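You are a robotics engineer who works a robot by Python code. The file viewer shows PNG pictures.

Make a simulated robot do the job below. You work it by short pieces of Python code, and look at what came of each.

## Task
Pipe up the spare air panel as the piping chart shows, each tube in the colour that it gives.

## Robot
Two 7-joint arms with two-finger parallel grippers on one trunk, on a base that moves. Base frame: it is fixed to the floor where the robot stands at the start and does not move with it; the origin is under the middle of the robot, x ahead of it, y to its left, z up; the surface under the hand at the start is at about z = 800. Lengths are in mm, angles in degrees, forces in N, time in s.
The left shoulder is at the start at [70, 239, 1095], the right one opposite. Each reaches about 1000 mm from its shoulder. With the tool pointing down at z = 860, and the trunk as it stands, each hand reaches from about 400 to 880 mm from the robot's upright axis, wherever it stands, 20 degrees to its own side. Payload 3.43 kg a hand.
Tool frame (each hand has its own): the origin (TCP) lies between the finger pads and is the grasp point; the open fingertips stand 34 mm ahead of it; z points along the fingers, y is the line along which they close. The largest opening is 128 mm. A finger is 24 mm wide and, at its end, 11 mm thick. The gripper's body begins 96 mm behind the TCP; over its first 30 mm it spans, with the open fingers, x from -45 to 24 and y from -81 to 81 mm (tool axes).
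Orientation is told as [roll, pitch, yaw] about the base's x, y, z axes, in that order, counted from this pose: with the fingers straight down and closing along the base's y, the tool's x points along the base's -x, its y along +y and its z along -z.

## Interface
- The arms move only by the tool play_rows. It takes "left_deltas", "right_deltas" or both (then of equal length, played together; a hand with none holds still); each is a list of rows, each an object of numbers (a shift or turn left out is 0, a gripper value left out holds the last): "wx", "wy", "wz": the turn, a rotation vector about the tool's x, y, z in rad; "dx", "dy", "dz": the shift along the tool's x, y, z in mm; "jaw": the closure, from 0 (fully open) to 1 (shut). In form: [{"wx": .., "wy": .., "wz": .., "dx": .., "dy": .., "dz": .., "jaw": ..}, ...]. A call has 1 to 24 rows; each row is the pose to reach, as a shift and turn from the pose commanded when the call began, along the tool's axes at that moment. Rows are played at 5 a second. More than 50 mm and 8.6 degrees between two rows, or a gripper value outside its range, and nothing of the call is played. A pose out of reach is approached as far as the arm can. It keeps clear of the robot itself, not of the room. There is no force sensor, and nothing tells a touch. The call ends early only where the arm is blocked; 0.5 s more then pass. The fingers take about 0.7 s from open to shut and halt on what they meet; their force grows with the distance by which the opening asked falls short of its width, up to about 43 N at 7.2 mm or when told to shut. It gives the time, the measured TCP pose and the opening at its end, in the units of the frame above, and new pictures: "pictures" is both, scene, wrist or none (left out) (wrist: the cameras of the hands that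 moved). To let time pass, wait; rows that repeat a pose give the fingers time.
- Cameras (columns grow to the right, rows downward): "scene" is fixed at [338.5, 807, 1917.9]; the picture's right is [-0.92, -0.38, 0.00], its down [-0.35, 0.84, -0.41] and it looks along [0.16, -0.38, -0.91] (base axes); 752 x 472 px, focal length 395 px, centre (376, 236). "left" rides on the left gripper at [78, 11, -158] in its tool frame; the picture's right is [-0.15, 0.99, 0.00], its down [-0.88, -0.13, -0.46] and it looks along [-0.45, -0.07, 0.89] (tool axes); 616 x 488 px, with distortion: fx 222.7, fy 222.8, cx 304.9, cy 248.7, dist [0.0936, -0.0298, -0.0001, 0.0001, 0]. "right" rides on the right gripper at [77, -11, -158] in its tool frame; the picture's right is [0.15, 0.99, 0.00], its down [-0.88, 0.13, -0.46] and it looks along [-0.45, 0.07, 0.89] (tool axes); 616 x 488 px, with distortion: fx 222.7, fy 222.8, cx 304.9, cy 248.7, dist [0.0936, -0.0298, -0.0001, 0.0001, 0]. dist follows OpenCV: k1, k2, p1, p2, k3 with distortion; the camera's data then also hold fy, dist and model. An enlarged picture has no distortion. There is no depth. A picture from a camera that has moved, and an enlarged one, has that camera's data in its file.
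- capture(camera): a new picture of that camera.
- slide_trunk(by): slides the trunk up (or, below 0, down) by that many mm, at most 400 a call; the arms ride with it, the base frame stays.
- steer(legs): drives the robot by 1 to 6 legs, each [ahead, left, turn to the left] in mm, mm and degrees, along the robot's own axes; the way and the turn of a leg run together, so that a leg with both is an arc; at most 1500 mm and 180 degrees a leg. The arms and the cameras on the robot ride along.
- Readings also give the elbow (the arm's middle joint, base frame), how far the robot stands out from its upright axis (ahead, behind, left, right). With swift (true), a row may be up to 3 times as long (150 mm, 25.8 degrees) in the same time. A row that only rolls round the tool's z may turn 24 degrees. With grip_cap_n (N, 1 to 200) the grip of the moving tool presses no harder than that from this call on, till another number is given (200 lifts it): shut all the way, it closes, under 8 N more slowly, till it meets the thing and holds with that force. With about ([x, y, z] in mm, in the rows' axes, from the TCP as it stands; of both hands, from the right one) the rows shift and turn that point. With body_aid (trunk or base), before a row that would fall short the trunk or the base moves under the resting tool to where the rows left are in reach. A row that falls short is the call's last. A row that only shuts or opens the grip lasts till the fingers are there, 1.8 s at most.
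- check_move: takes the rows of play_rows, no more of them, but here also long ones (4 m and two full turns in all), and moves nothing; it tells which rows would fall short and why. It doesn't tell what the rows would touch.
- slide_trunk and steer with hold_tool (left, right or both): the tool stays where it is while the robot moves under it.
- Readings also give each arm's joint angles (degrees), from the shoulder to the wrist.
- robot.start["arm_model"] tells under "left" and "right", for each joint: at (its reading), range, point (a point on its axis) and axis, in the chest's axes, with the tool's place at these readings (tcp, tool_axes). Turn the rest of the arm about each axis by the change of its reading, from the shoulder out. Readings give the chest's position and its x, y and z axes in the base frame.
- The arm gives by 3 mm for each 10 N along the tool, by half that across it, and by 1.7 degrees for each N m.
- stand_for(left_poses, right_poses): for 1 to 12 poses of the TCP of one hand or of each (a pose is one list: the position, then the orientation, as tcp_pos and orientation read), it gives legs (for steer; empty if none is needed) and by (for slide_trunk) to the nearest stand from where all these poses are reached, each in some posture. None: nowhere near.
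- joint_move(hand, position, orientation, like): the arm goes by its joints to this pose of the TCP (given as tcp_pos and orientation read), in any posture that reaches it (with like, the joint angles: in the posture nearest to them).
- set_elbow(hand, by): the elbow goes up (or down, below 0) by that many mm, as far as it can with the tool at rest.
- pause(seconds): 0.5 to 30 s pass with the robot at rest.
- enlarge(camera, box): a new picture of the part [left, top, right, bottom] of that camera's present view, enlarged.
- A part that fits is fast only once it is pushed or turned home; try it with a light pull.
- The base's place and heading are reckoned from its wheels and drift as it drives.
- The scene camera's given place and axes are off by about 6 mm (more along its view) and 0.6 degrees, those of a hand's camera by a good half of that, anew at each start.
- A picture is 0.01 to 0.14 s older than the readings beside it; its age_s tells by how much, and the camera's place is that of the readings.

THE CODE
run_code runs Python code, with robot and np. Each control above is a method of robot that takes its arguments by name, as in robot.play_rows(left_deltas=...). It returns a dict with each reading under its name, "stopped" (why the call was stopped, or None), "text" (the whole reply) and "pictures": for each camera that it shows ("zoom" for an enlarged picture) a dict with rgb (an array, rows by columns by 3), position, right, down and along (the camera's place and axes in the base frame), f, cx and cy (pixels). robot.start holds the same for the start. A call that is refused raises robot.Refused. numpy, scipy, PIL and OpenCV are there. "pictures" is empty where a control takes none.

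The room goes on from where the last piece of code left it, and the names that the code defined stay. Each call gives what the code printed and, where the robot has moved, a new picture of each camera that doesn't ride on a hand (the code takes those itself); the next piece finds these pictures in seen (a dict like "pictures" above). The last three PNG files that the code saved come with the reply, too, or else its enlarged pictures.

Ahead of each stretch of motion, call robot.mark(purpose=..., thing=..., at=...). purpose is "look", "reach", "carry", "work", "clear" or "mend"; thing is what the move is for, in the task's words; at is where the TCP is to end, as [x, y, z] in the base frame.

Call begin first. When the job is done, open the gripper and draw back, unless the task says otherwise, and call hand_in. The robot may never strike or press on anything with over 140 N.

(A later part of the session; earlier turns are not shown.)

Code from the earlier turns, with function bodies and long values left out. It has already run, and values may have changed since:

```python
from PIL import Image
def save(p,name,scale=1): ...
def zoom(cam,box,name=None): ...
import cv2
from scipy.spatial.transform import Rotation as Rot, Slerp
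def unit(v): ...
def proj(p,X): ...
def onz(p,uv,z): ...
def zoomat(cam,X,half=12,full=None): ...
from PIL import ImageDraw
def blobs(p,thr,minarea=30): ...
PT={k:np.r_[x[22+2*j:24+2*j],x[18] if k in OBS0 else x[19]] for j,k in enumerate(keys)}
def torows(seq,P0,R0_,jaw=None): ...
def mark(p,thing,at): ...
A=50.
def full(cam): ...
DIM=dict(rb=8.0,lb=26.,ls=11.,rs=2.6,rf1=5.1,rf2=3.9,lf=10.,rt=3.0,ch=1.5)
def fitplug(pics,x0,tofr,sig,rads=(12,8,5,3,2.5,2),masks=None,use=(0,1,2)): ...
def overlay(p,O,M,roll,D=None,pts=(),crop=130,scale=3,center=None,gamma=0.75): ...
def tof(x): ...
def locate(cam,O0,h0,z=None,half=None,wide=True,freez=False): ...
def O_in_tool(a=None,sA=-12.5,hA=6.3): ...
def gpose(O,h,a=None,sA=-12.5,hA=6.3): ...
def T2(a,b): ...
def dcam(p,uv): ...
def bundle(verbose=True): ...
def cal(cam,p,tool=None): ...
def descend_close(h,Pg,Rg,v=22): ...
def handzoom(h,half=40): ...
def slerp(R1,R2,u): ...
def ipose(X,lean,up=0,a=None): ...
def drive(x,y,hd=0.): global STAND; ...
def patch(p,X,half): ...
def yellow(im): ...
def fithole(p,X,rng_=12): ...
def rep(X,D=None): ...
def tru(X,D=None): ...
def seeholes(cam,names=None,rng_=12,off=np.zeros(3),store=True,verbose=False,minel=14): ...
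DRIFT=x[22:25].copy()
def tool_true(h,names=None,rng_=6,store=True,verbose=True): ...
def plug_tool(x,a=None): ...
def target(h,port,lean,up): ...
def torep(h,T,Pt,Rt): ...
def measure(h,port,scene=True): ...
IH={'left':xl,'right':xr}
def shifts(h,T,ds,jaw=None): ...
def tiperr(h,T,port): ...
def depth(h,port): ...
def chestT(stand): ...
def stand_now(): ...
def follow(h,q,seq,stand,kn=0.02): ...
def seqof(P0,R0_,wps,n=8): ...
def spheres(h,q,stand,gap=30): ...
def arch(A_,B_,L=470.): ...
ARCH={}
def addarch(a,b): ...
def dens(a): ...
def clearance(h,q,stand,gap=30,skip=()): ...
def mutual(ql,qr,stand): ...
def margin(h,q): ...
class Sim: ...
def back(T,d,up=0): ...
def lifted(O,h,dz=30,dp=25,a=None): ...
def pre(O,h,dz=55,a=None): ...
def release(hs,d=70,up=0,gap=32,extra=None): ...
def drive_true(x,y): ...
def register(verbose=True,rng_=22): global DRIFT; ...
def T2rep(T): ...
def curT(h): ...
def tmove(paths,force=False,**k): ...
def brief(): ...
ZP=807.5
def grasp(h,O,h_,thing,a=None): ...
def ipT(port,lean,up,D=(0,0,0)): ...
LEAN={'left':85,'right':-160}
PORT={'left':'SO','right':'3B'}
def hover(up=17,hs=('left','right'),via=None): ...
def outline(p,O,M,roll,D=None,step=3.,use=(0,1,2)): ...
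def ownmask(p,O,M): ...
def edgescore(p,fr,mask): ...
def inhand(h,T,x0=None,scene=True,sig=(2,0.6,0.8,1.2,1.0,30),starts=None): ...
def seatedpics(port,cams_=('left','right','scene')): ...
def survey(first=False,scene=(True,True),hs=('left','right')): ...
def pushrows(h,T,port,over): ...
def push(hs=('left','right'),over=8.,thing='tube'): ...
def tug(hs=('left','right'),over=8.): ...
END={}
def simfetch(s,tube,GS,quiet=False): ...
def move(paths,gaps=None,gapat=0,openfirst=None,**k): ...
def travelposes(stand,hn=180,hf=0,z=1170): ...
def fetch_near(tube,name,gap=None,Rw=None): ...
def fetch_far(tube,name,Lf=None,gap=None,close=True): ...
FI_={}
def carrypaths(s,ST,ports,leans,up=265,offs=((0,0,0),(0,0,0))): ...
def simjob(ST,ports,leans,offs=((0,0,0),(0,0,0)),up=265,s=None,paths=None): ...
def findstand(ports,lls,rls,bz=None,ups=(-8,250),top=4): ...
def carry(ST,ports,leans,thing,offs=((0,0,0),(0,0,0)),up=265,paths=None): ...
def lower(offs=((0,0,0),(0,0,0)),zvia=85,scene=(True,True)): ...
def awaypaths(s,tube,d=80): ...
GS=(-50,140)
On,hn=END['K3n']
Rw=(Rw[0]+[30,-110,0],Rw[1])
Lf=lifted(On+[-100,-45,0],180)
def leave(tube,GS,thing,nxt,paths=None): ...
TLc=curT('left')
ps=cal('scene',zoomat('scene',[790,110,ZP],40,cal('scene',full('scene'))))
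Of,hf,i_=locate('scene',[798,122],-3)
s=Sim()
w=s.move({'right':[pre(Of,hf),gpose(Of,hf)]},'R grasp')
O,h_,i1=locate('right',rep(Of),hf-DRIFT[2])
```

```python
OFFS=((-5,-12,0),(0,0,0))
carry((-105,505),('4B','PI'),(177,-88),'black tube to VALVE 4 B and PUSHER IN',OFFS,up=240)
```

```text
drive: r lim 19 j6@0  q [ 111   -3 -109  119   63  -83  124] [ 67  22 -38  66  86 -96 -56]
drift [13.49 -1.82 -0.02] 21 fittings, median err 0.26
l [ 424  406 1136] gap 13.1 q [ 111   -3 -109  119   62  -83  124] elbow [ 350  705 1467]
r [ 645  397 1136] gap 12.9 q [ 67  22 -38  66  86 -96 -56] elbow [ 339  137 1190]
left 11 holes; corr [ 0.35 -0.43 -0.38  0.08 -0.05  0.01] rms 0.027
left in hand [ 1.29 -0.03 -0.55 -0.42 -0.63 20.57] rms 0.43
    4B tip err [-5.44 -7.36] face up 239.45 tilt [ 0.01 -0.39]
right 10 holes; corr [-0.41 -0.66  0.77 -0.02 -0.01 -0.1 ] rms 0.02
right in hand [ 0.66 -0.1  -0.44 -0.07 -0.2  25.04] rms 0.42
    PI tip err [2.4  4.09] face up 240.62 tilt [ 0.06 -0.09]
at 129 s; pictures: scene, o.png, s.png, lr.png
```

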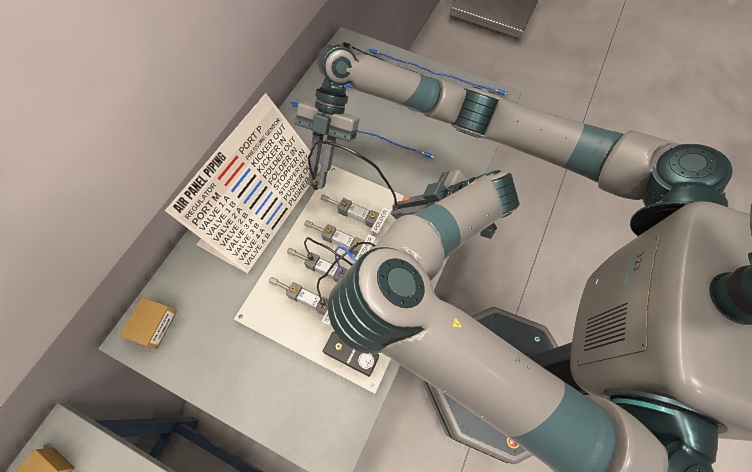

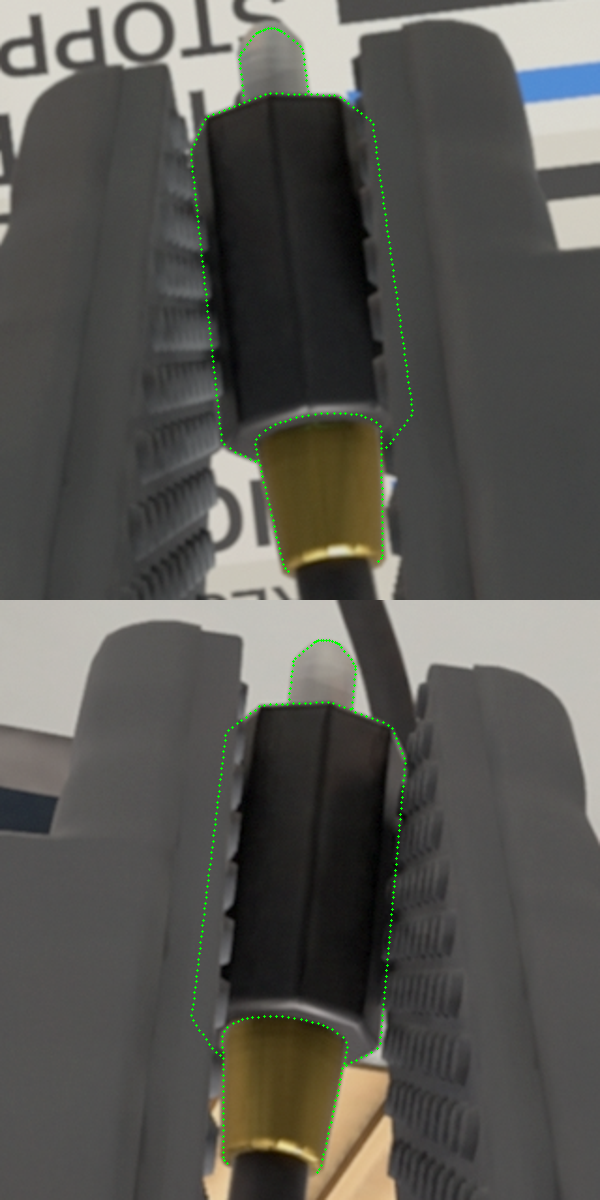

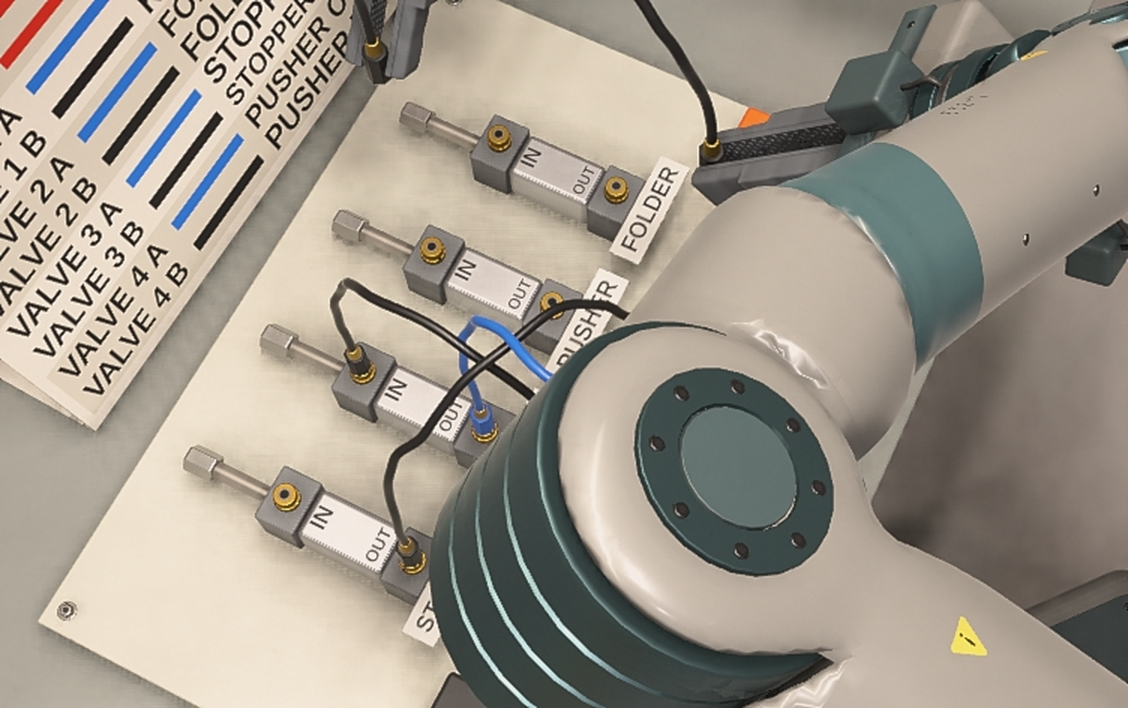

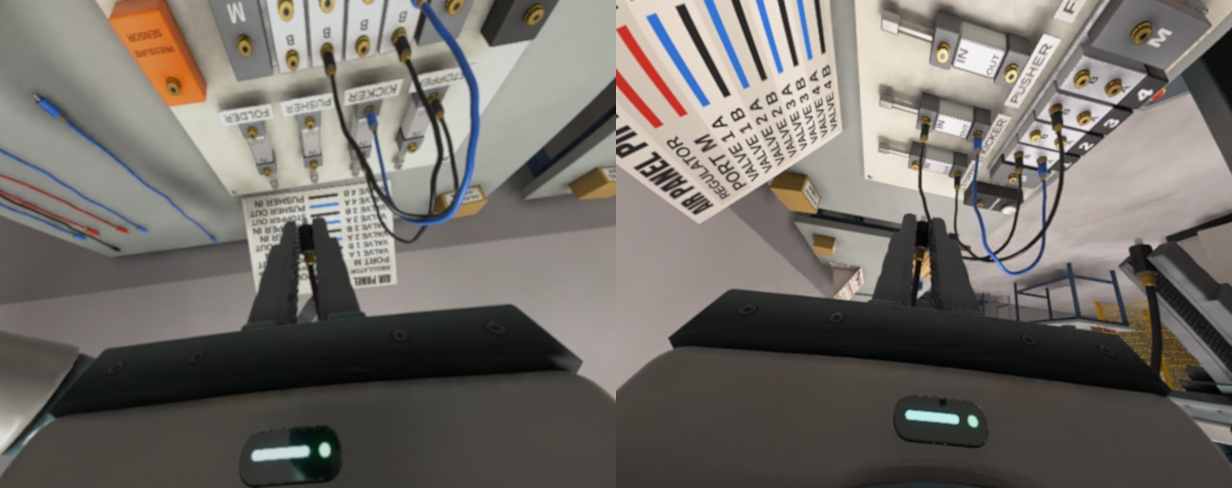

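```python
lower(OFFS)
```

```text
l [431 412 912] gap 13.0 q [  87   -6 -126  108   38  -81  130] elbow [ 369  682 1283]
r [644 392 913] gap 12.9 q [ 54  18 -40  53  80 -82 -76] elbow [ 304  160 1105]
left 10 holes; corr [-1.35  1.19  0.74 -0.03 -0.02 -0.06] rms 0.04
left own only [ 1.    0.24 -0.89  0.1   0.03] scene score 18.0
left in hand [ 1.88  0.15  0.49 -0.94  0.1  21.59] rms 0.4
    4B tip err [1.19 0.27] face up 16.42 tilt [-0.4   0.31]
right 8 holes; corr [-0.81  0.57  0.58 -0.    0.02 -0.02] rms 0.029
right own only [ 0.51 -0.11 -0.7  -0.09 -0.16] scene score 23.1
right in hand [ 0.68 -0.02 -0.37 -0.3  -0.02 21.67] rms 0.42
    PI tip err [0.68 0.86] face up 17.92 tilt [-0.15 -0.31]
at 132 s; pictures: scene, o.png, s.png
```

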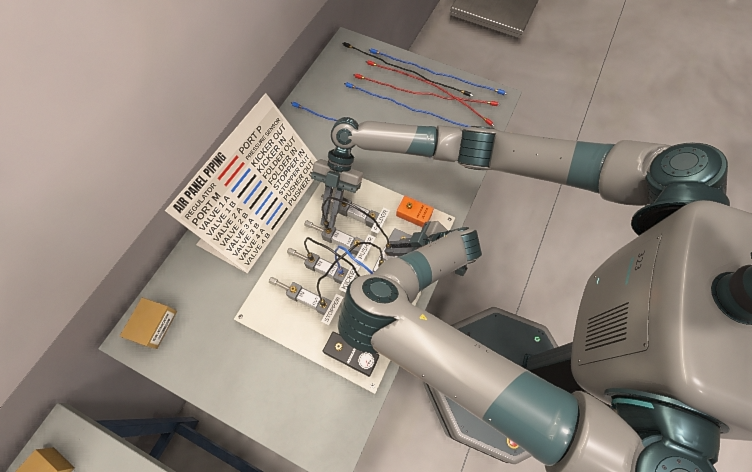

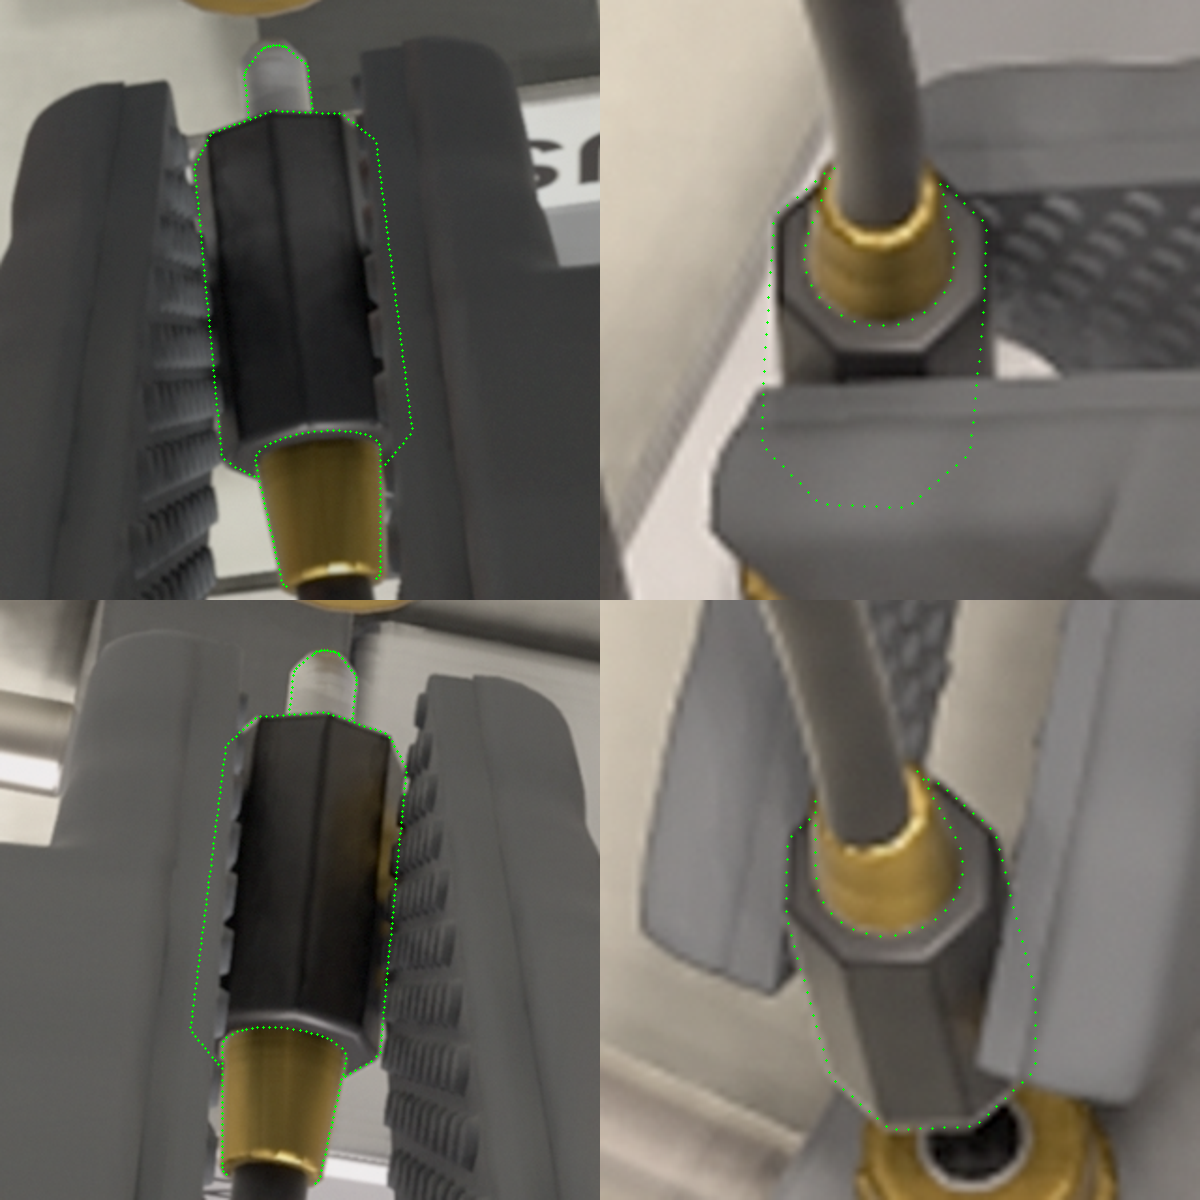

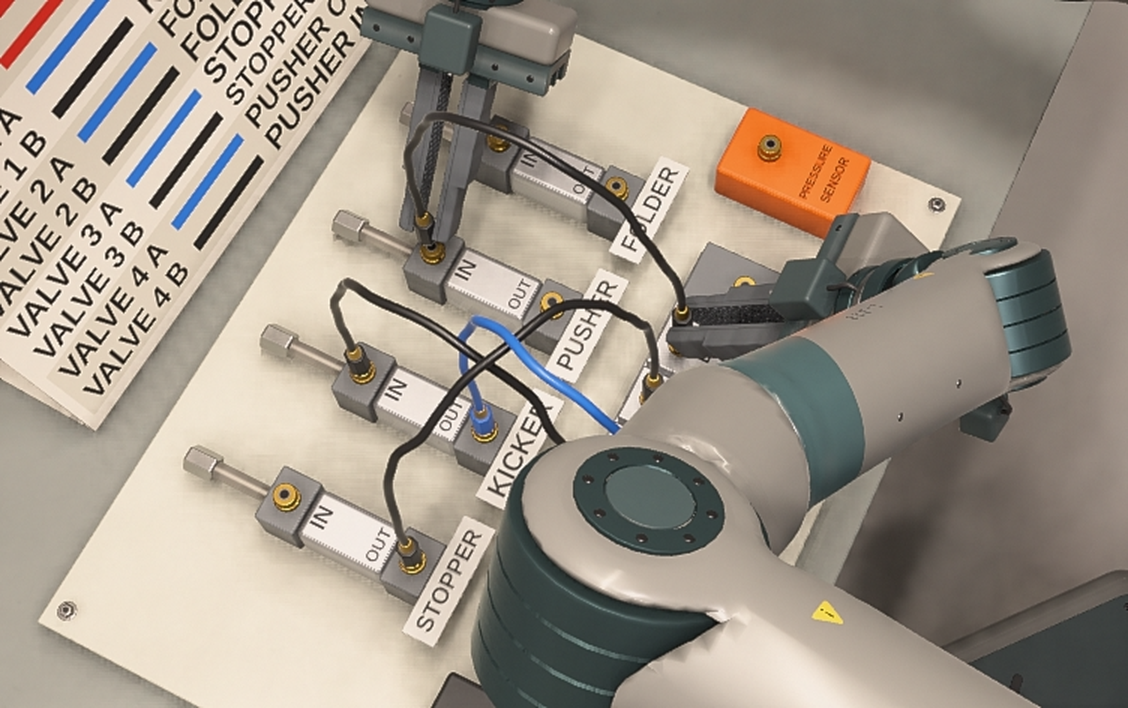

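```python
def inhand(h,T,x0=None,scene=True,sig=(2,0.5,0.9,0.7,0.7,30),other=False):
    P,R=T[:2]; raw=full(h); x0=np.zeros(6) if x0 is None else np.array(x0,float)
    f=lambda x:(lambda o:(P+R@o[0],R@o[1],o[2],None))(plug_tool(x))
    O,M,_,_=f(x0); p=cal(h,zoomat(h,O-13*M[:,2],40,cal(h,raw,(P,R))),(P,R)); m0=ownmask(p,O,M)
    ds=np.arange(-6,6.1,0.25); scs=[edgescore(p,f(x0+[d,0,0,0,0,0]),m0) for d in ds]; d0=ds[int(np.argmax(scs))]
    x,rms,sd=fitplug([p],x0+[d0,0,0,0,0,0],f,sig,rads=(4,3,2),masks=[m0]); xo=x.copy(); ims=[]
    if scene:
        O,M,_,_=f(x); ps=cal('scene',zoomat('scene',O-20*M[:,2],22,cal('scene',full('scene'))))
        # keep only outline points that the near finger does not hide
        fin=[cv2.convexHull(proj(ps,P+np.array([[a,s_*b,c_] for a in(-12.5,12.5) for b in(7.5,19) for c_ in(34.5,-40)])@R.T).astype(np.float32)) for s_ in(-1,1) if (R.T@(ps['position']-P))[1]*s_>60]
        def m1(Q,I):
            w=np.where(I==2,1.0,np.where(I==0,1.0,0))
            for hull in fin: w=w*np.array([cv2.pointPolygonTest(hull,(float(q[0]),float(q[1])),True)<-1.5 for q in Q])
            return w
        los=R.T@unit(O-p['position']); a=np.radians(A); v=np.array([los@[np.cos(a),0,np.sin(a)],los[1],los@[-np.sin(a),0,np.cos(a)],0,0,0])
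        cand=[]
        for pt in np.arange(-9,9.1,1.5):
            for d in np.arange(-3,3.1,0.5):
                xx=x+(d+np.radians(pt-x[3])*28/v[2])*v; xx[3]=pt; cand.append((edgescore(ps,f(xx),m1)-0.12*abs(pt),xx))
        sc_,xx=max(cand,key=lambda c:c[0]); sg=np.array(sig,float); sg[3]=1.5
        x,rms,sd=fitplug([p,ps],xx,f,sg,rads=(3,2.5,2),masks=[m0,m1]); ims=[overlay(ps,*f(x),crop=75,scale=4,center=proj(ps,O-20*M[:,2]))]
        print(h,'own only',xo[:5],'scene score',round(sc_,1))
    print(h,'in hand',x,'rms',round(rms,2)); return x,np.hstack([overlay(p,*f(x),crop=160,scale=1.875,center=proj(p,O-13*M[:,2]))]+ims)
Image.fromarray(survey()).save('o.png')
```

```text
left 10 holes; corr [-1.35  1.19  0.74 -0.03 -0.02 -0.06] rms 0.04
left own only [ 1.37  0.21 -0.24 -0.24  0.08] scene score 24.5
left in hand [ 1.46  0.22 -0.8  -3.68  0.16 17.23] rms 0.4
    4B tip err [-0.54  0.43] face up 16.83 tilt [-3.12  0.51]
right 8 holes; corr [-0.81  0.58  0.58 -0.    0.02 -0.02] rms 0.028
right own only [ 0.59 -0.03 -0.55 -0.13 -0.04] scene score 24.7
right in hand [ 0.71  0.03 -0.28 -0.07  0.07 21.51] rms 0.46
    PI tip err [0.61 0.99] face up 17.9 tilt [-0.25 -0.08]
at 132 s; pictures: o.png
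```

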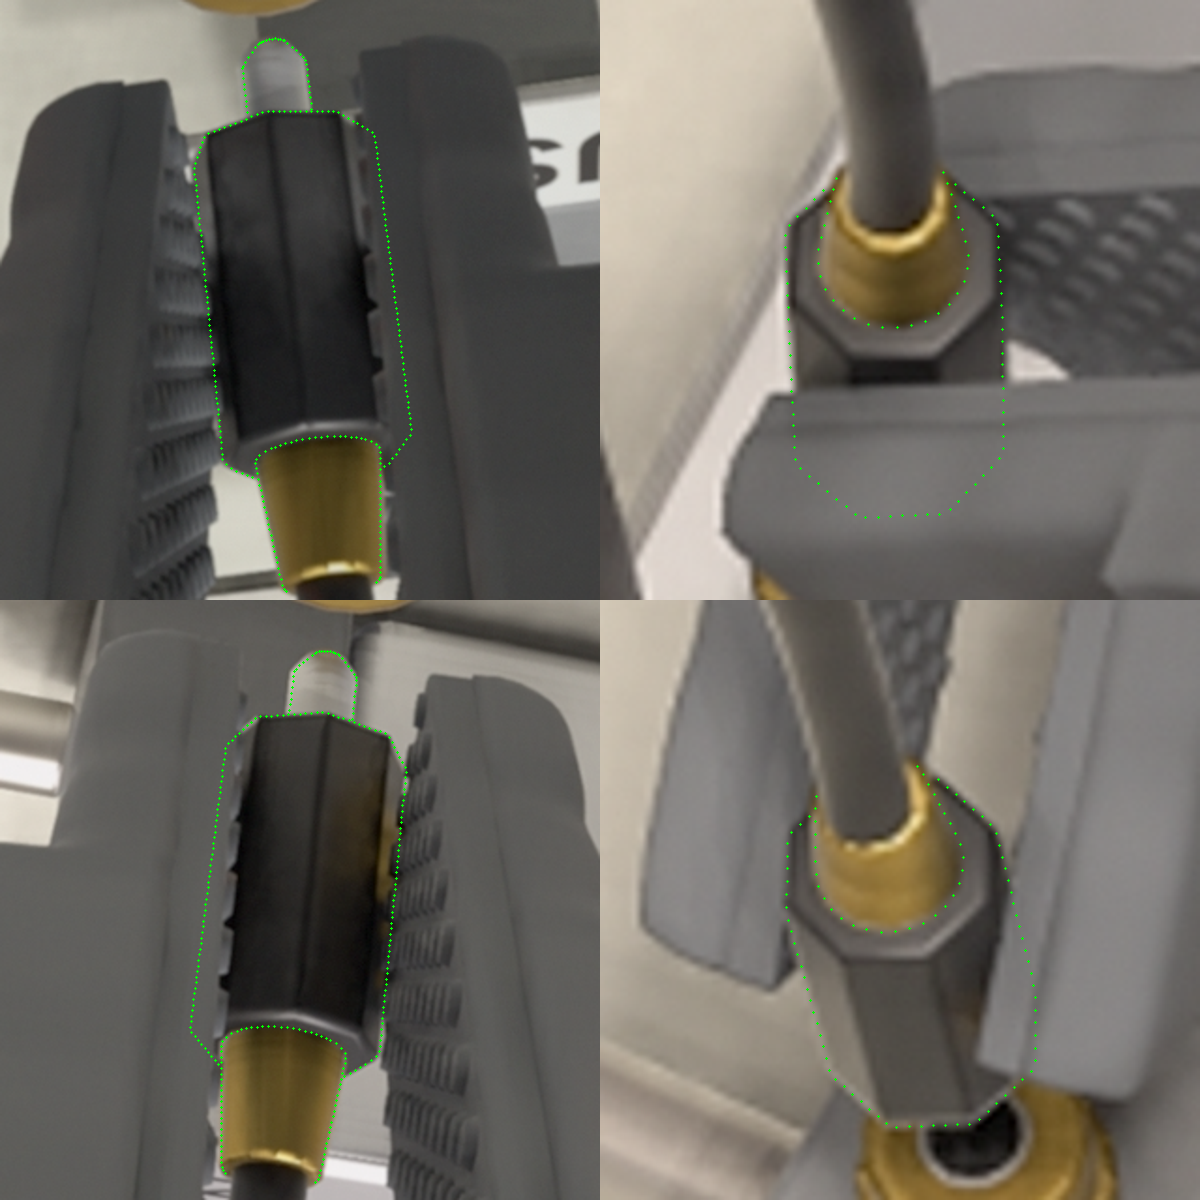

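```python
def pushrows(h,T,port,over):
    e,up=tiperr(h,T,port); zs=[min(up,13.),8.5,3.5,-over*.3,-over*.72,-over]
    O,M,_=plug_tool(IH[h]); t=T[1]@M[:,2]; ax=np.cross(t,[0,0,-1.])
    R=Rot.from_rotvec(ax).as_matrix()@T[1] if np.linalg.norm(ax)>np.radians(0.9) else T[1]
    t=R@M[:,2]; tipT=O+DIM['ls']*M[:,2]
    return torows([(PT[port]+[0,0,z-DIM['ls']]-R@tipT,R) for z in zs],T[0],T[1])
ups=push(thing='black tube into VALVE 4 B and PUSHER IN')
assert max(ups.values())<0.5
tug(); addarch('4B','PI')
s=Sim(); paths=awaypaths(s,'B4'); s.move(paths,'away'); simfetch(s,'B4',(90,20))
print(findstand(('4A','PO'),(180,172,165),(-70,-80,-90)))
```

```text
left 4B xy [0.62 0.24] face up -0.42
right PI xy [-0.08  0.12] face up -0.23
left 4B xy [0.47 0.2 ] face up -0.32
right PI xy [-0.11  0.  ] face up -0.2
away: l 3B-SO 16 finger@0 | l 4B-PI 10 finger@0 | l lim 15 j6@8 | r 4B-PI 10 finger@0  q [ 94  25 -90 106 129 -97  82] [  85   35  -81   94   46  -77 -114]
drive: l lim 18 j6@0  q [ 94  25 -90 106 129 -97  82] [  85   35  -81   94   46  -77 -114]
to pre:   q [  68   10 -102   77  118  -91   63] [  75   17  -88   76   28  -68 -103]
L grasp:   q [  63    8 -102   72  114  -90   60] [  75   17  -88   76   28  -68 -103]
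R pre: l 4B-PI 30 elbow@5 | b  34 wrist/fore@6  q [  69   15 -104  100   92  -77   84] [ 64   5 -91  56  18 -56 -98]
R grasp: l 4B-PI 32 elbow@0 | b  22 wrist/fore@7  q [  69   15 -104  100   92  -77   84] [ 61   0 -90  40  15 -46 -98]
[(27, -190, 518, 27, 165, 37, -90), (26, -190, 478, 26, 180, 38, -90), (25, -190, 558, 25, 165, 36, -90), (24, -160, 558, 24, 165, 41, -90)]
at 134 s; pictures: scene, hz.png
```

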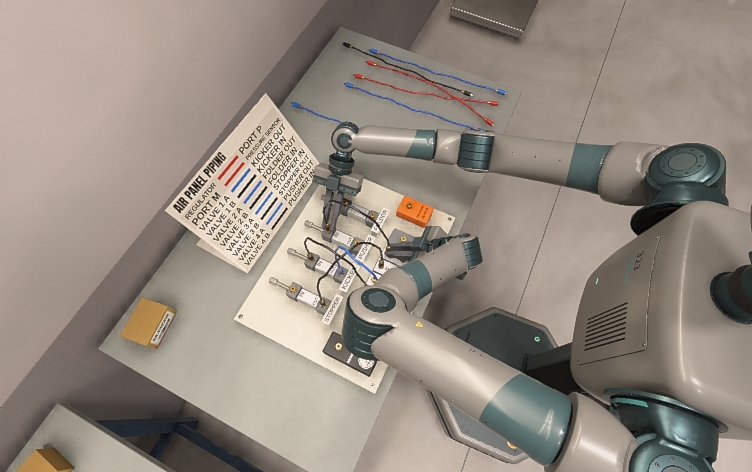

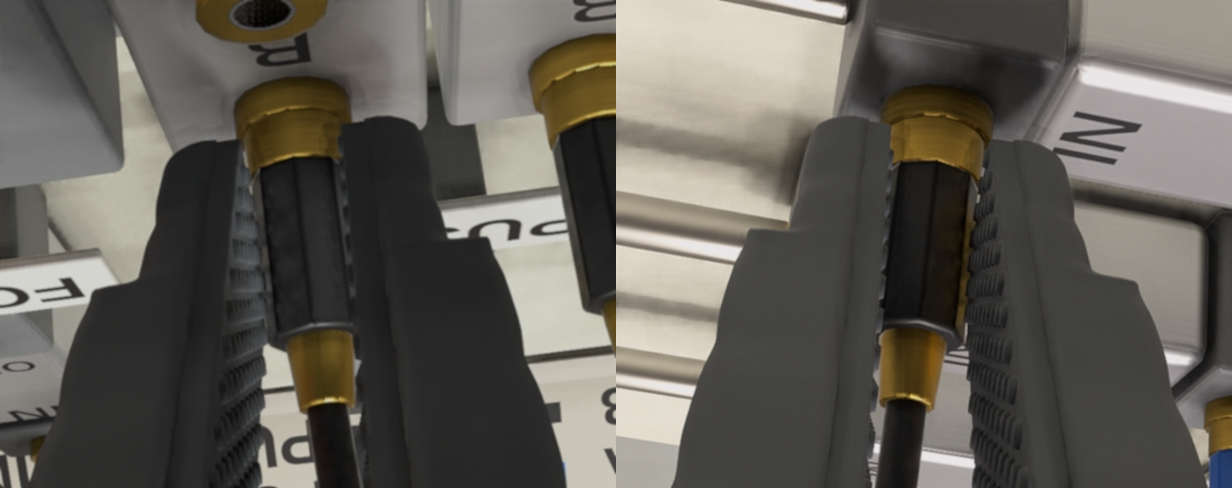

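```python
On,hn=END['B4n']; Of,hf=END['B4f']
for GS in((15,-20),(15,20)):
    s=Sim(); paths=awaypaths(s,'B4'); s.move(paths,'away',quiet=True); s.go(*GS)
    Of2=Of+[-110,0,0]; Rw=pre(Of2,-2,200); Rw=(Rw[0]+[0,-130,0],Rw[1])
    s.move({'left':[pre(On,hn)],'right':[Rw]},'to pre'); s.move({'left':[gpose(On,hn)]},'L grasp')
    Lf=lifted(On+[-110,0,0],180); s.move({'left':[(s.T['left'][0]+[-8,0,25],s.T['left'][1]),Lf]},'drag')
    s.move({'right':[pre(Of2,-3)]},'R pre'); s.move({'right':[gpose(Of2,-3)]},'R grasp')
```

```text
drive: l lim 18 j6@0  q [ 94  25 -90 106 129 -97  82] [  85   35  -81   94   46  -77 -114]
to pre: l lim 17 j6@7 | b  38 wrist/body@7  q [  70    9 -103   62  119  -98   51] [  74   25  -88   88   27  -68 -102]
L grasp: l lim 17 j6@0 | b  42 wrist/body@0  q [  65    7 -104   56  116  -97   47] [  74   25  -88   88   27  -68 -102]
drag: l lim 18 j6@1  q [  69   20 -106  109   89  -75   88] [  74   25  -88   88   27  -68 -102]
R pre:   q [  69   20 -106  109   89  -75   88] [ 63   5 -91  62  15 -61 -95]
R grasp:   q [  69   20 -106  109   89  -75   88] [ 59   0 -90  49  12 -52 -96]
drive: l lim 18 j6@0  q [ 94  25 -90 106 129 -97  82] [  85   35  -81   94   46  -77 -114]
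to pre: l lim 16 j6@7 | b  38 wrist/body@7  q [  69    4 -102   57  120  -99   51] [  74   30  -87   90   28  -66 -104]
L grasp: l lim 16 j6@0 | b  42 wrist/body@0  q [  64    1 -103   51  116  -97   47] [  74   30  -87   90   28  -66 -104]
drag: l 4B-PI 41 elbow@15 | l lim 18 j6@0  q [  69   15 -106  106   90  -75   90] [  74   30  -87   90   28  -66 -104]
R pre: l 4B-PI 41 elbow@0  q [  69   15 -106  106   90  -75   90] [ 63  10 -90  67  15 -61 -96]
R grasp: l 4B-PI 41 elbow@0  q [  69   15 -106  106   90  -75   90] [ 59   6 -90  55  12 -53 -96]
at 134 s; pictures: none, as the robot has not moved
```

```python
leave('B4',(15,-20),'black tube','blue tube')
fetch_near('B4','blue tube',Rw=Rw)
TLc=curT('left'); mark('carry','blue tube, nearer',T2rep(Lf)[0])
tmove({'left':[(TLc[0]+[-8,0,25],TLc[1]),Lf]},v=28); brief()
Of,hf,i_=locate('scene',Of2,-3); print(Of,hf,i_['g'])
Image.fromarray(np.hstack([FI_['l'],cv2.resize(FI_['lg'],(707,560)),i_['im']])).save('o.png')
```

```text
off left [-2.27  1.92  3.7 ] [ 0.08 -0.2  -0.04]
drive: l lim 17 j6@0  q [ 93  25 -87 108 128 -98  85] [  77   34  -68   96   41  -84 -120]
drift [ 8.01 -4.62  0.16] 7 fittings, median err 0.03
l [ 433   54 1174] gap 32.2 q [ 93  25 -87 108 128 -98  85] elbow [ 476  386 1347]
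r [ 824 -217 1171] gap 31.8 q [  77   34  -68   96   41  -84 -120] elbow [ 448 -462 1256]
near [446.01  21.37 807.5 ] 177.5 27.4 0.48 vs map [-0.32  0.75  0.  ]
left gap 13.3 off [ 1.59 -0.91 -0.23]
l [367  16 860] gap 13.3 q [  69   20 -106  110   88  -76   90] elbow [ 460  346 1170]
r [ 834 -132 1033] gap 31.8 q [  66   26  -74   90   23  -73 -111] elbow [ 449 -406 1174]
[872.52   1.31 807.5 ] -2.3934622150282014 32.4
at 149 s; pictures: scene, s.png, o.png
```

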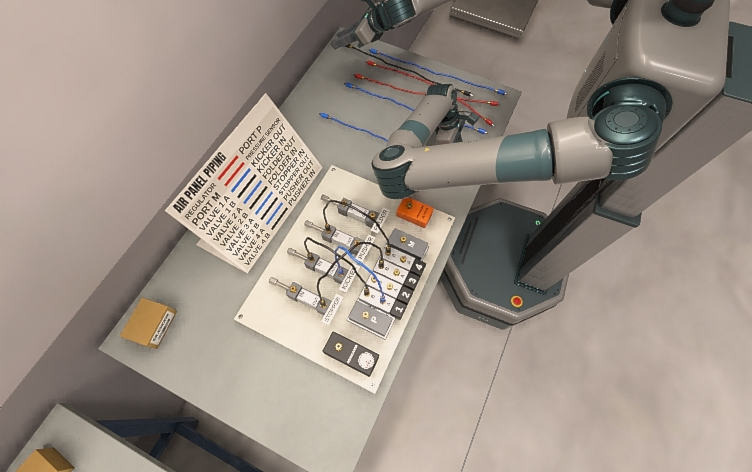

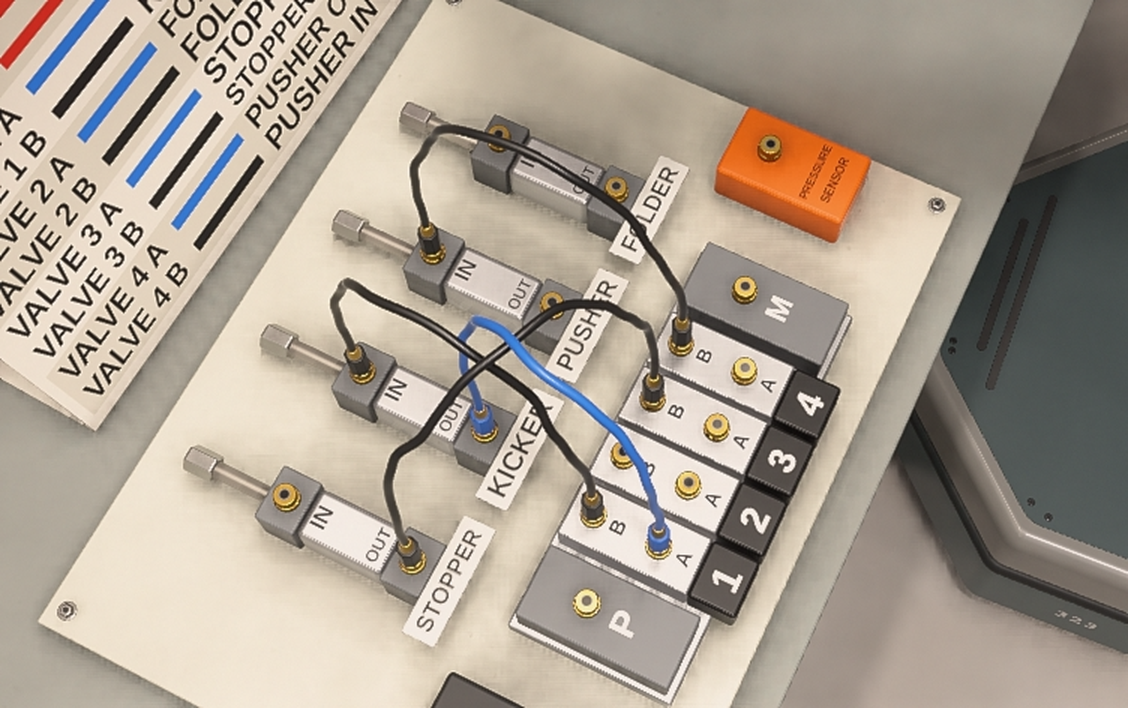

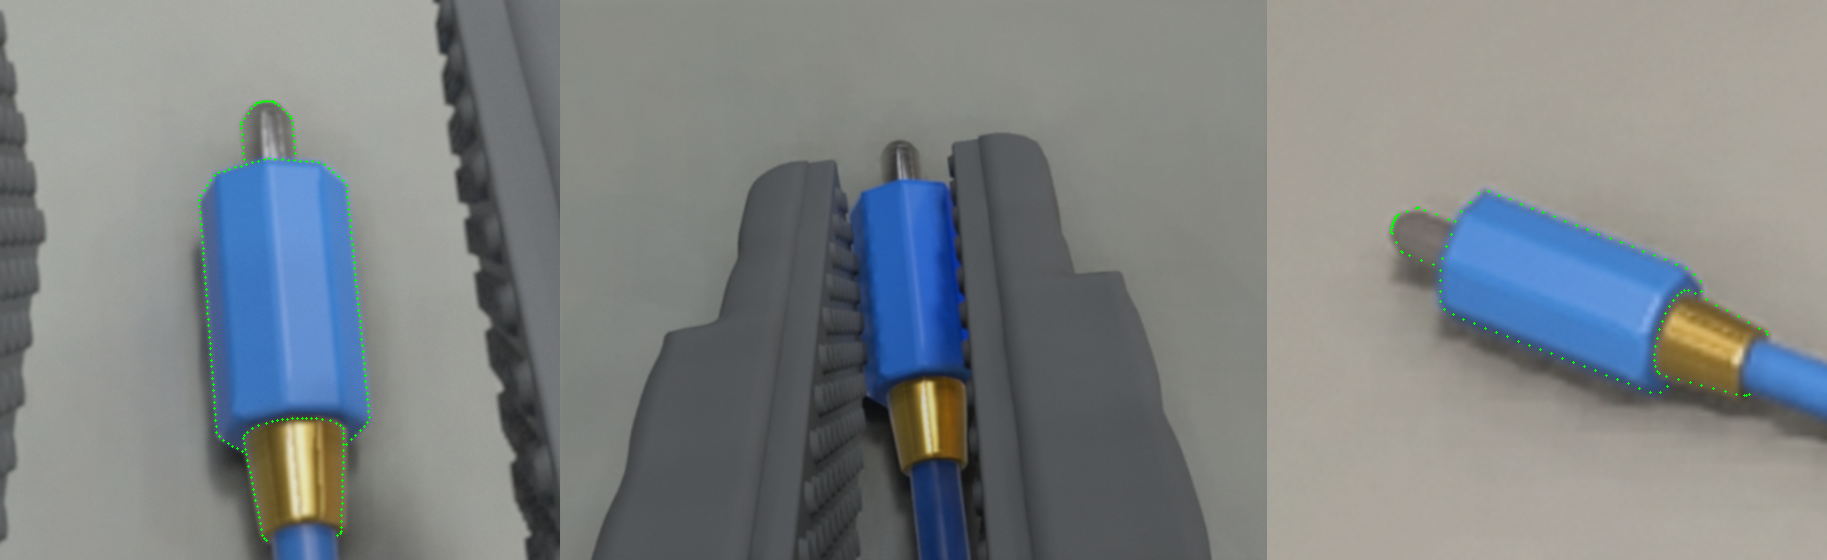

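```python
def take_far(Of,hf,name,gap=None):
    mark('reach',name+', far end',T2rep(gpose(Of,hf))[0]); tmove({'right':[pre(Of,hf)]},gaps={'right':gap} if gap else None)
    O,h_,i1=locate('right',rep(Of),hf-DRIFT[2]); print('far',O,round(h_,1),i1['g'],i1['rms'],'vs map',tru(O)-Of)
    if not(i1['g']>19 and np.linalg.norm(tru(O)-Of)<10): save(i1['p'],'o.png'); raise RuntimeError('far fit doubtful')
    grasp('right',O,h_,name+', far end'); brief()
    Image.fromarray(np.hstack([i1['im'],cv2.resize(handzoom('right')['rgb'],(707,560))])).save('o.png')
take_far(Of,hf,'blue tube')
def showarches(p,name,scale=1.5):
    im=Image.fromarray(p['rgb']).resize((int(p['rgb'].shape[1]*scale),int(p['rgb'].shape[0]*scale)),Image.LANCZOS); dr=ImageDraw.Draw(im)
    for k,a in ARCH.items():
        for X in a:
            if (X-p['position'])@p['along']>20:
                u,v=proj(p,X)*scale; dr.ellipse([u-2,v-2,u+2,v+2],fill=(0,255,0))
    im.save(name)
showarches(cal('scene',zoom('scene',[270,180,430,320])),'s.png')
OFFS=((0,0,0),(5,-45,0))
for ST,leans in(((-180,490),(175,-85)),((-170,520),(172,-82))):
    print(ST,leans); simjob(ST,('4A','PO'),leans,OFFS)
```

```text
far [864.17   4.52 807.5 ] -2.3 25.2 0.52 vs map [ 0.74 -0.41  0.  ]
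right gap 13.0 off [ 0.44 -0.44 -0.87]
l [365  16 860] gap 13.3 q [  69   19 -106  110   88  -76   90] elbow [ 460  346 1170]
r [843   2 832] gap 13.0 q [  55    2  -81   54    6  -55 -101] elbow [ 438 -229 1087]
(-180, 490) (175, -85)
carry: r lim 13 j6@15 | b  38 wrist/fore@6  q [ 103    7 -100  119   59  -88  110] [  67   22  -35   67   86 -102  -58]
drive: r lim 13 j6@0  q [ 103    7 -100  119   59  -88  110] [  67   22  -35   67   86 -102  -58]
down: r 4B-PI 32 finger@2 | r lim 16 j6@0  q [  69    7 -108  106   24  -87  105] [ 55  19 -52  53  88 -77 -76]
(-170, 520) (172, -82)
carry: r lim 12 j6@15 | b  38 wrist/fore@6  q [ 103    4 -100  117   59  -88  109] [  68   26  -36   66   90 -103  -62]
drive: r lim 12 j6@0  q [ 103    4 -100  117   59  -88  109] [  68   26  -36   66   90 -103  -62]
down: r 4B-PI 31 finger@2 | r lim 15 j6@0  q [  68    4 -108  105   24  -86  104] [ 56  22 -54  53  92 -78 -81]
at 154 s; pictures: scene, o.png, s.png
```

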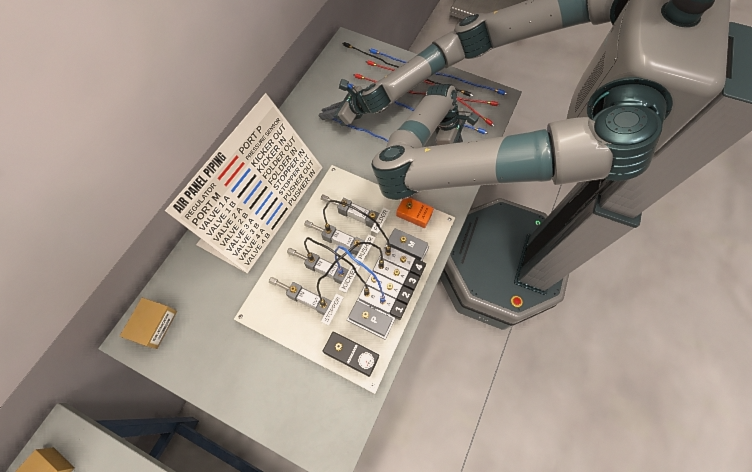

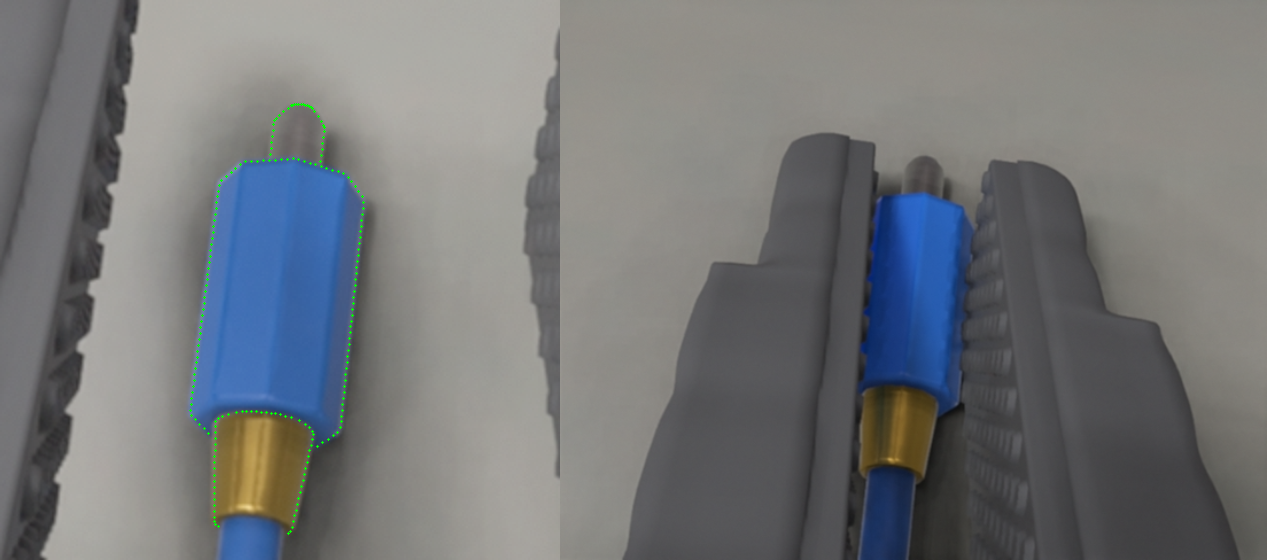

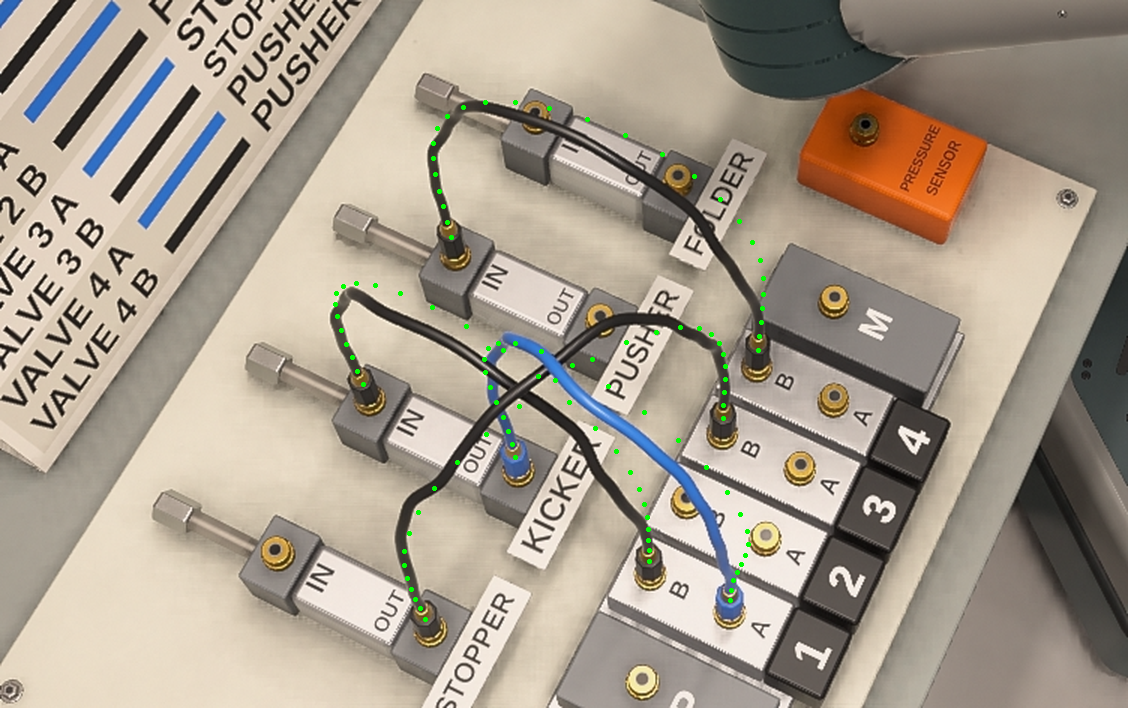

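```python
carry((-172,495),('4A','PO'),(175,-86),'blue tube to VALVE 4 A and PUSHER OUT',OFFS,up=240)
s=Sim(); w=s.move({h:[ipT(PORT[h],LEAN[h],85,-np.array(o)),ipT(PORT[h],LEAN[h],17)] for h,o in zip(('left','right'),OFFS)},'down')
assert min(v[0] for k,v in w.items() if k[1]!='lim')>15
lower(OFFS)
```

```text
drive: r lim 13 j6@0  q [ 100    4 -100  120   56  -92  112] [  62   24  -31   73   84 -102  -56]
drift [ 8.35 -4.64  0.11] 19 fittings, median err 0.36
l [ 380  417 1136] gap 13.3 q [ 100    4 -100  120   56  -92  112] elbow [ 313  748 1393]
r [ 554  355 1134] gap 12.9 q [  62   24  -31   73   84 -102  -56] elbow [ 264  111 1166]
left 12 holes; corr [ 0.31 -0.93 -0.04  0.11  0.01  0.02] rms 0.028
left in hand [ 0.46  0.06 -1.49 -0.63 -0.05 24.79] rms 0.4
    4A tip err [-3.01 -0.89] face up 240.44 tilt [-0.35  0.08]
right 7 holes; corr [-1.46 -0.1   1.73 -0.07 -0.07 -0.11] rms 0.03
right in hand [-0.66 -0.01 -0.19 -0.09 -0.11 21.29] rms 0.38
    PO tip err [  4.35 -42.82] face up 241.03 tilt [ 0.18 -0.05]
down: r 4B-PI 31 finger@1 | r lim 16 j6@0  q [  74    5 -112  109   28  -87  111] [ 53  22 -48  61  85 -79 -71]
l [383 418 912] gap 13.3 q [  80    1 -118  109   31  -84  118] elbow [ 311  732 1235]
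r [551 397 912] gap 12.9 q [ 49  18 -35  62  75 -86 -72] elbow [ 226  153 1072]
left 7 holes; corr [-1.5  -0.25  0.53 -0.    0.02  0.02] rms 0.042
left own only [-0.14  0.2  -2.44 -0.15 -0.1 ] scene score 29.5
left in hand [ 0.77  0.08 -0.96 -1.24  0.15 25.  ] rms 0.43
    4A tip err [-0.09  0.53] face up 16.95 tilt [-0.35  0.18]
right 8 holes; corr [-1.64  0.73  0.03 -0.05  0.01 -0.04] rms 0.022
right own only [-0.84  0.01 -0.42  0.12  0.11] scene score 29.7
right in hand [-0.55 -0.15  0.21  0.22 -0.13 21.53] rms 0.45
    PO tip err [0.99 1.01] face up 17.8 tilt [0.18 0.18]
at 165 s; pictures: scene, lr.png, o.png, s.png
```

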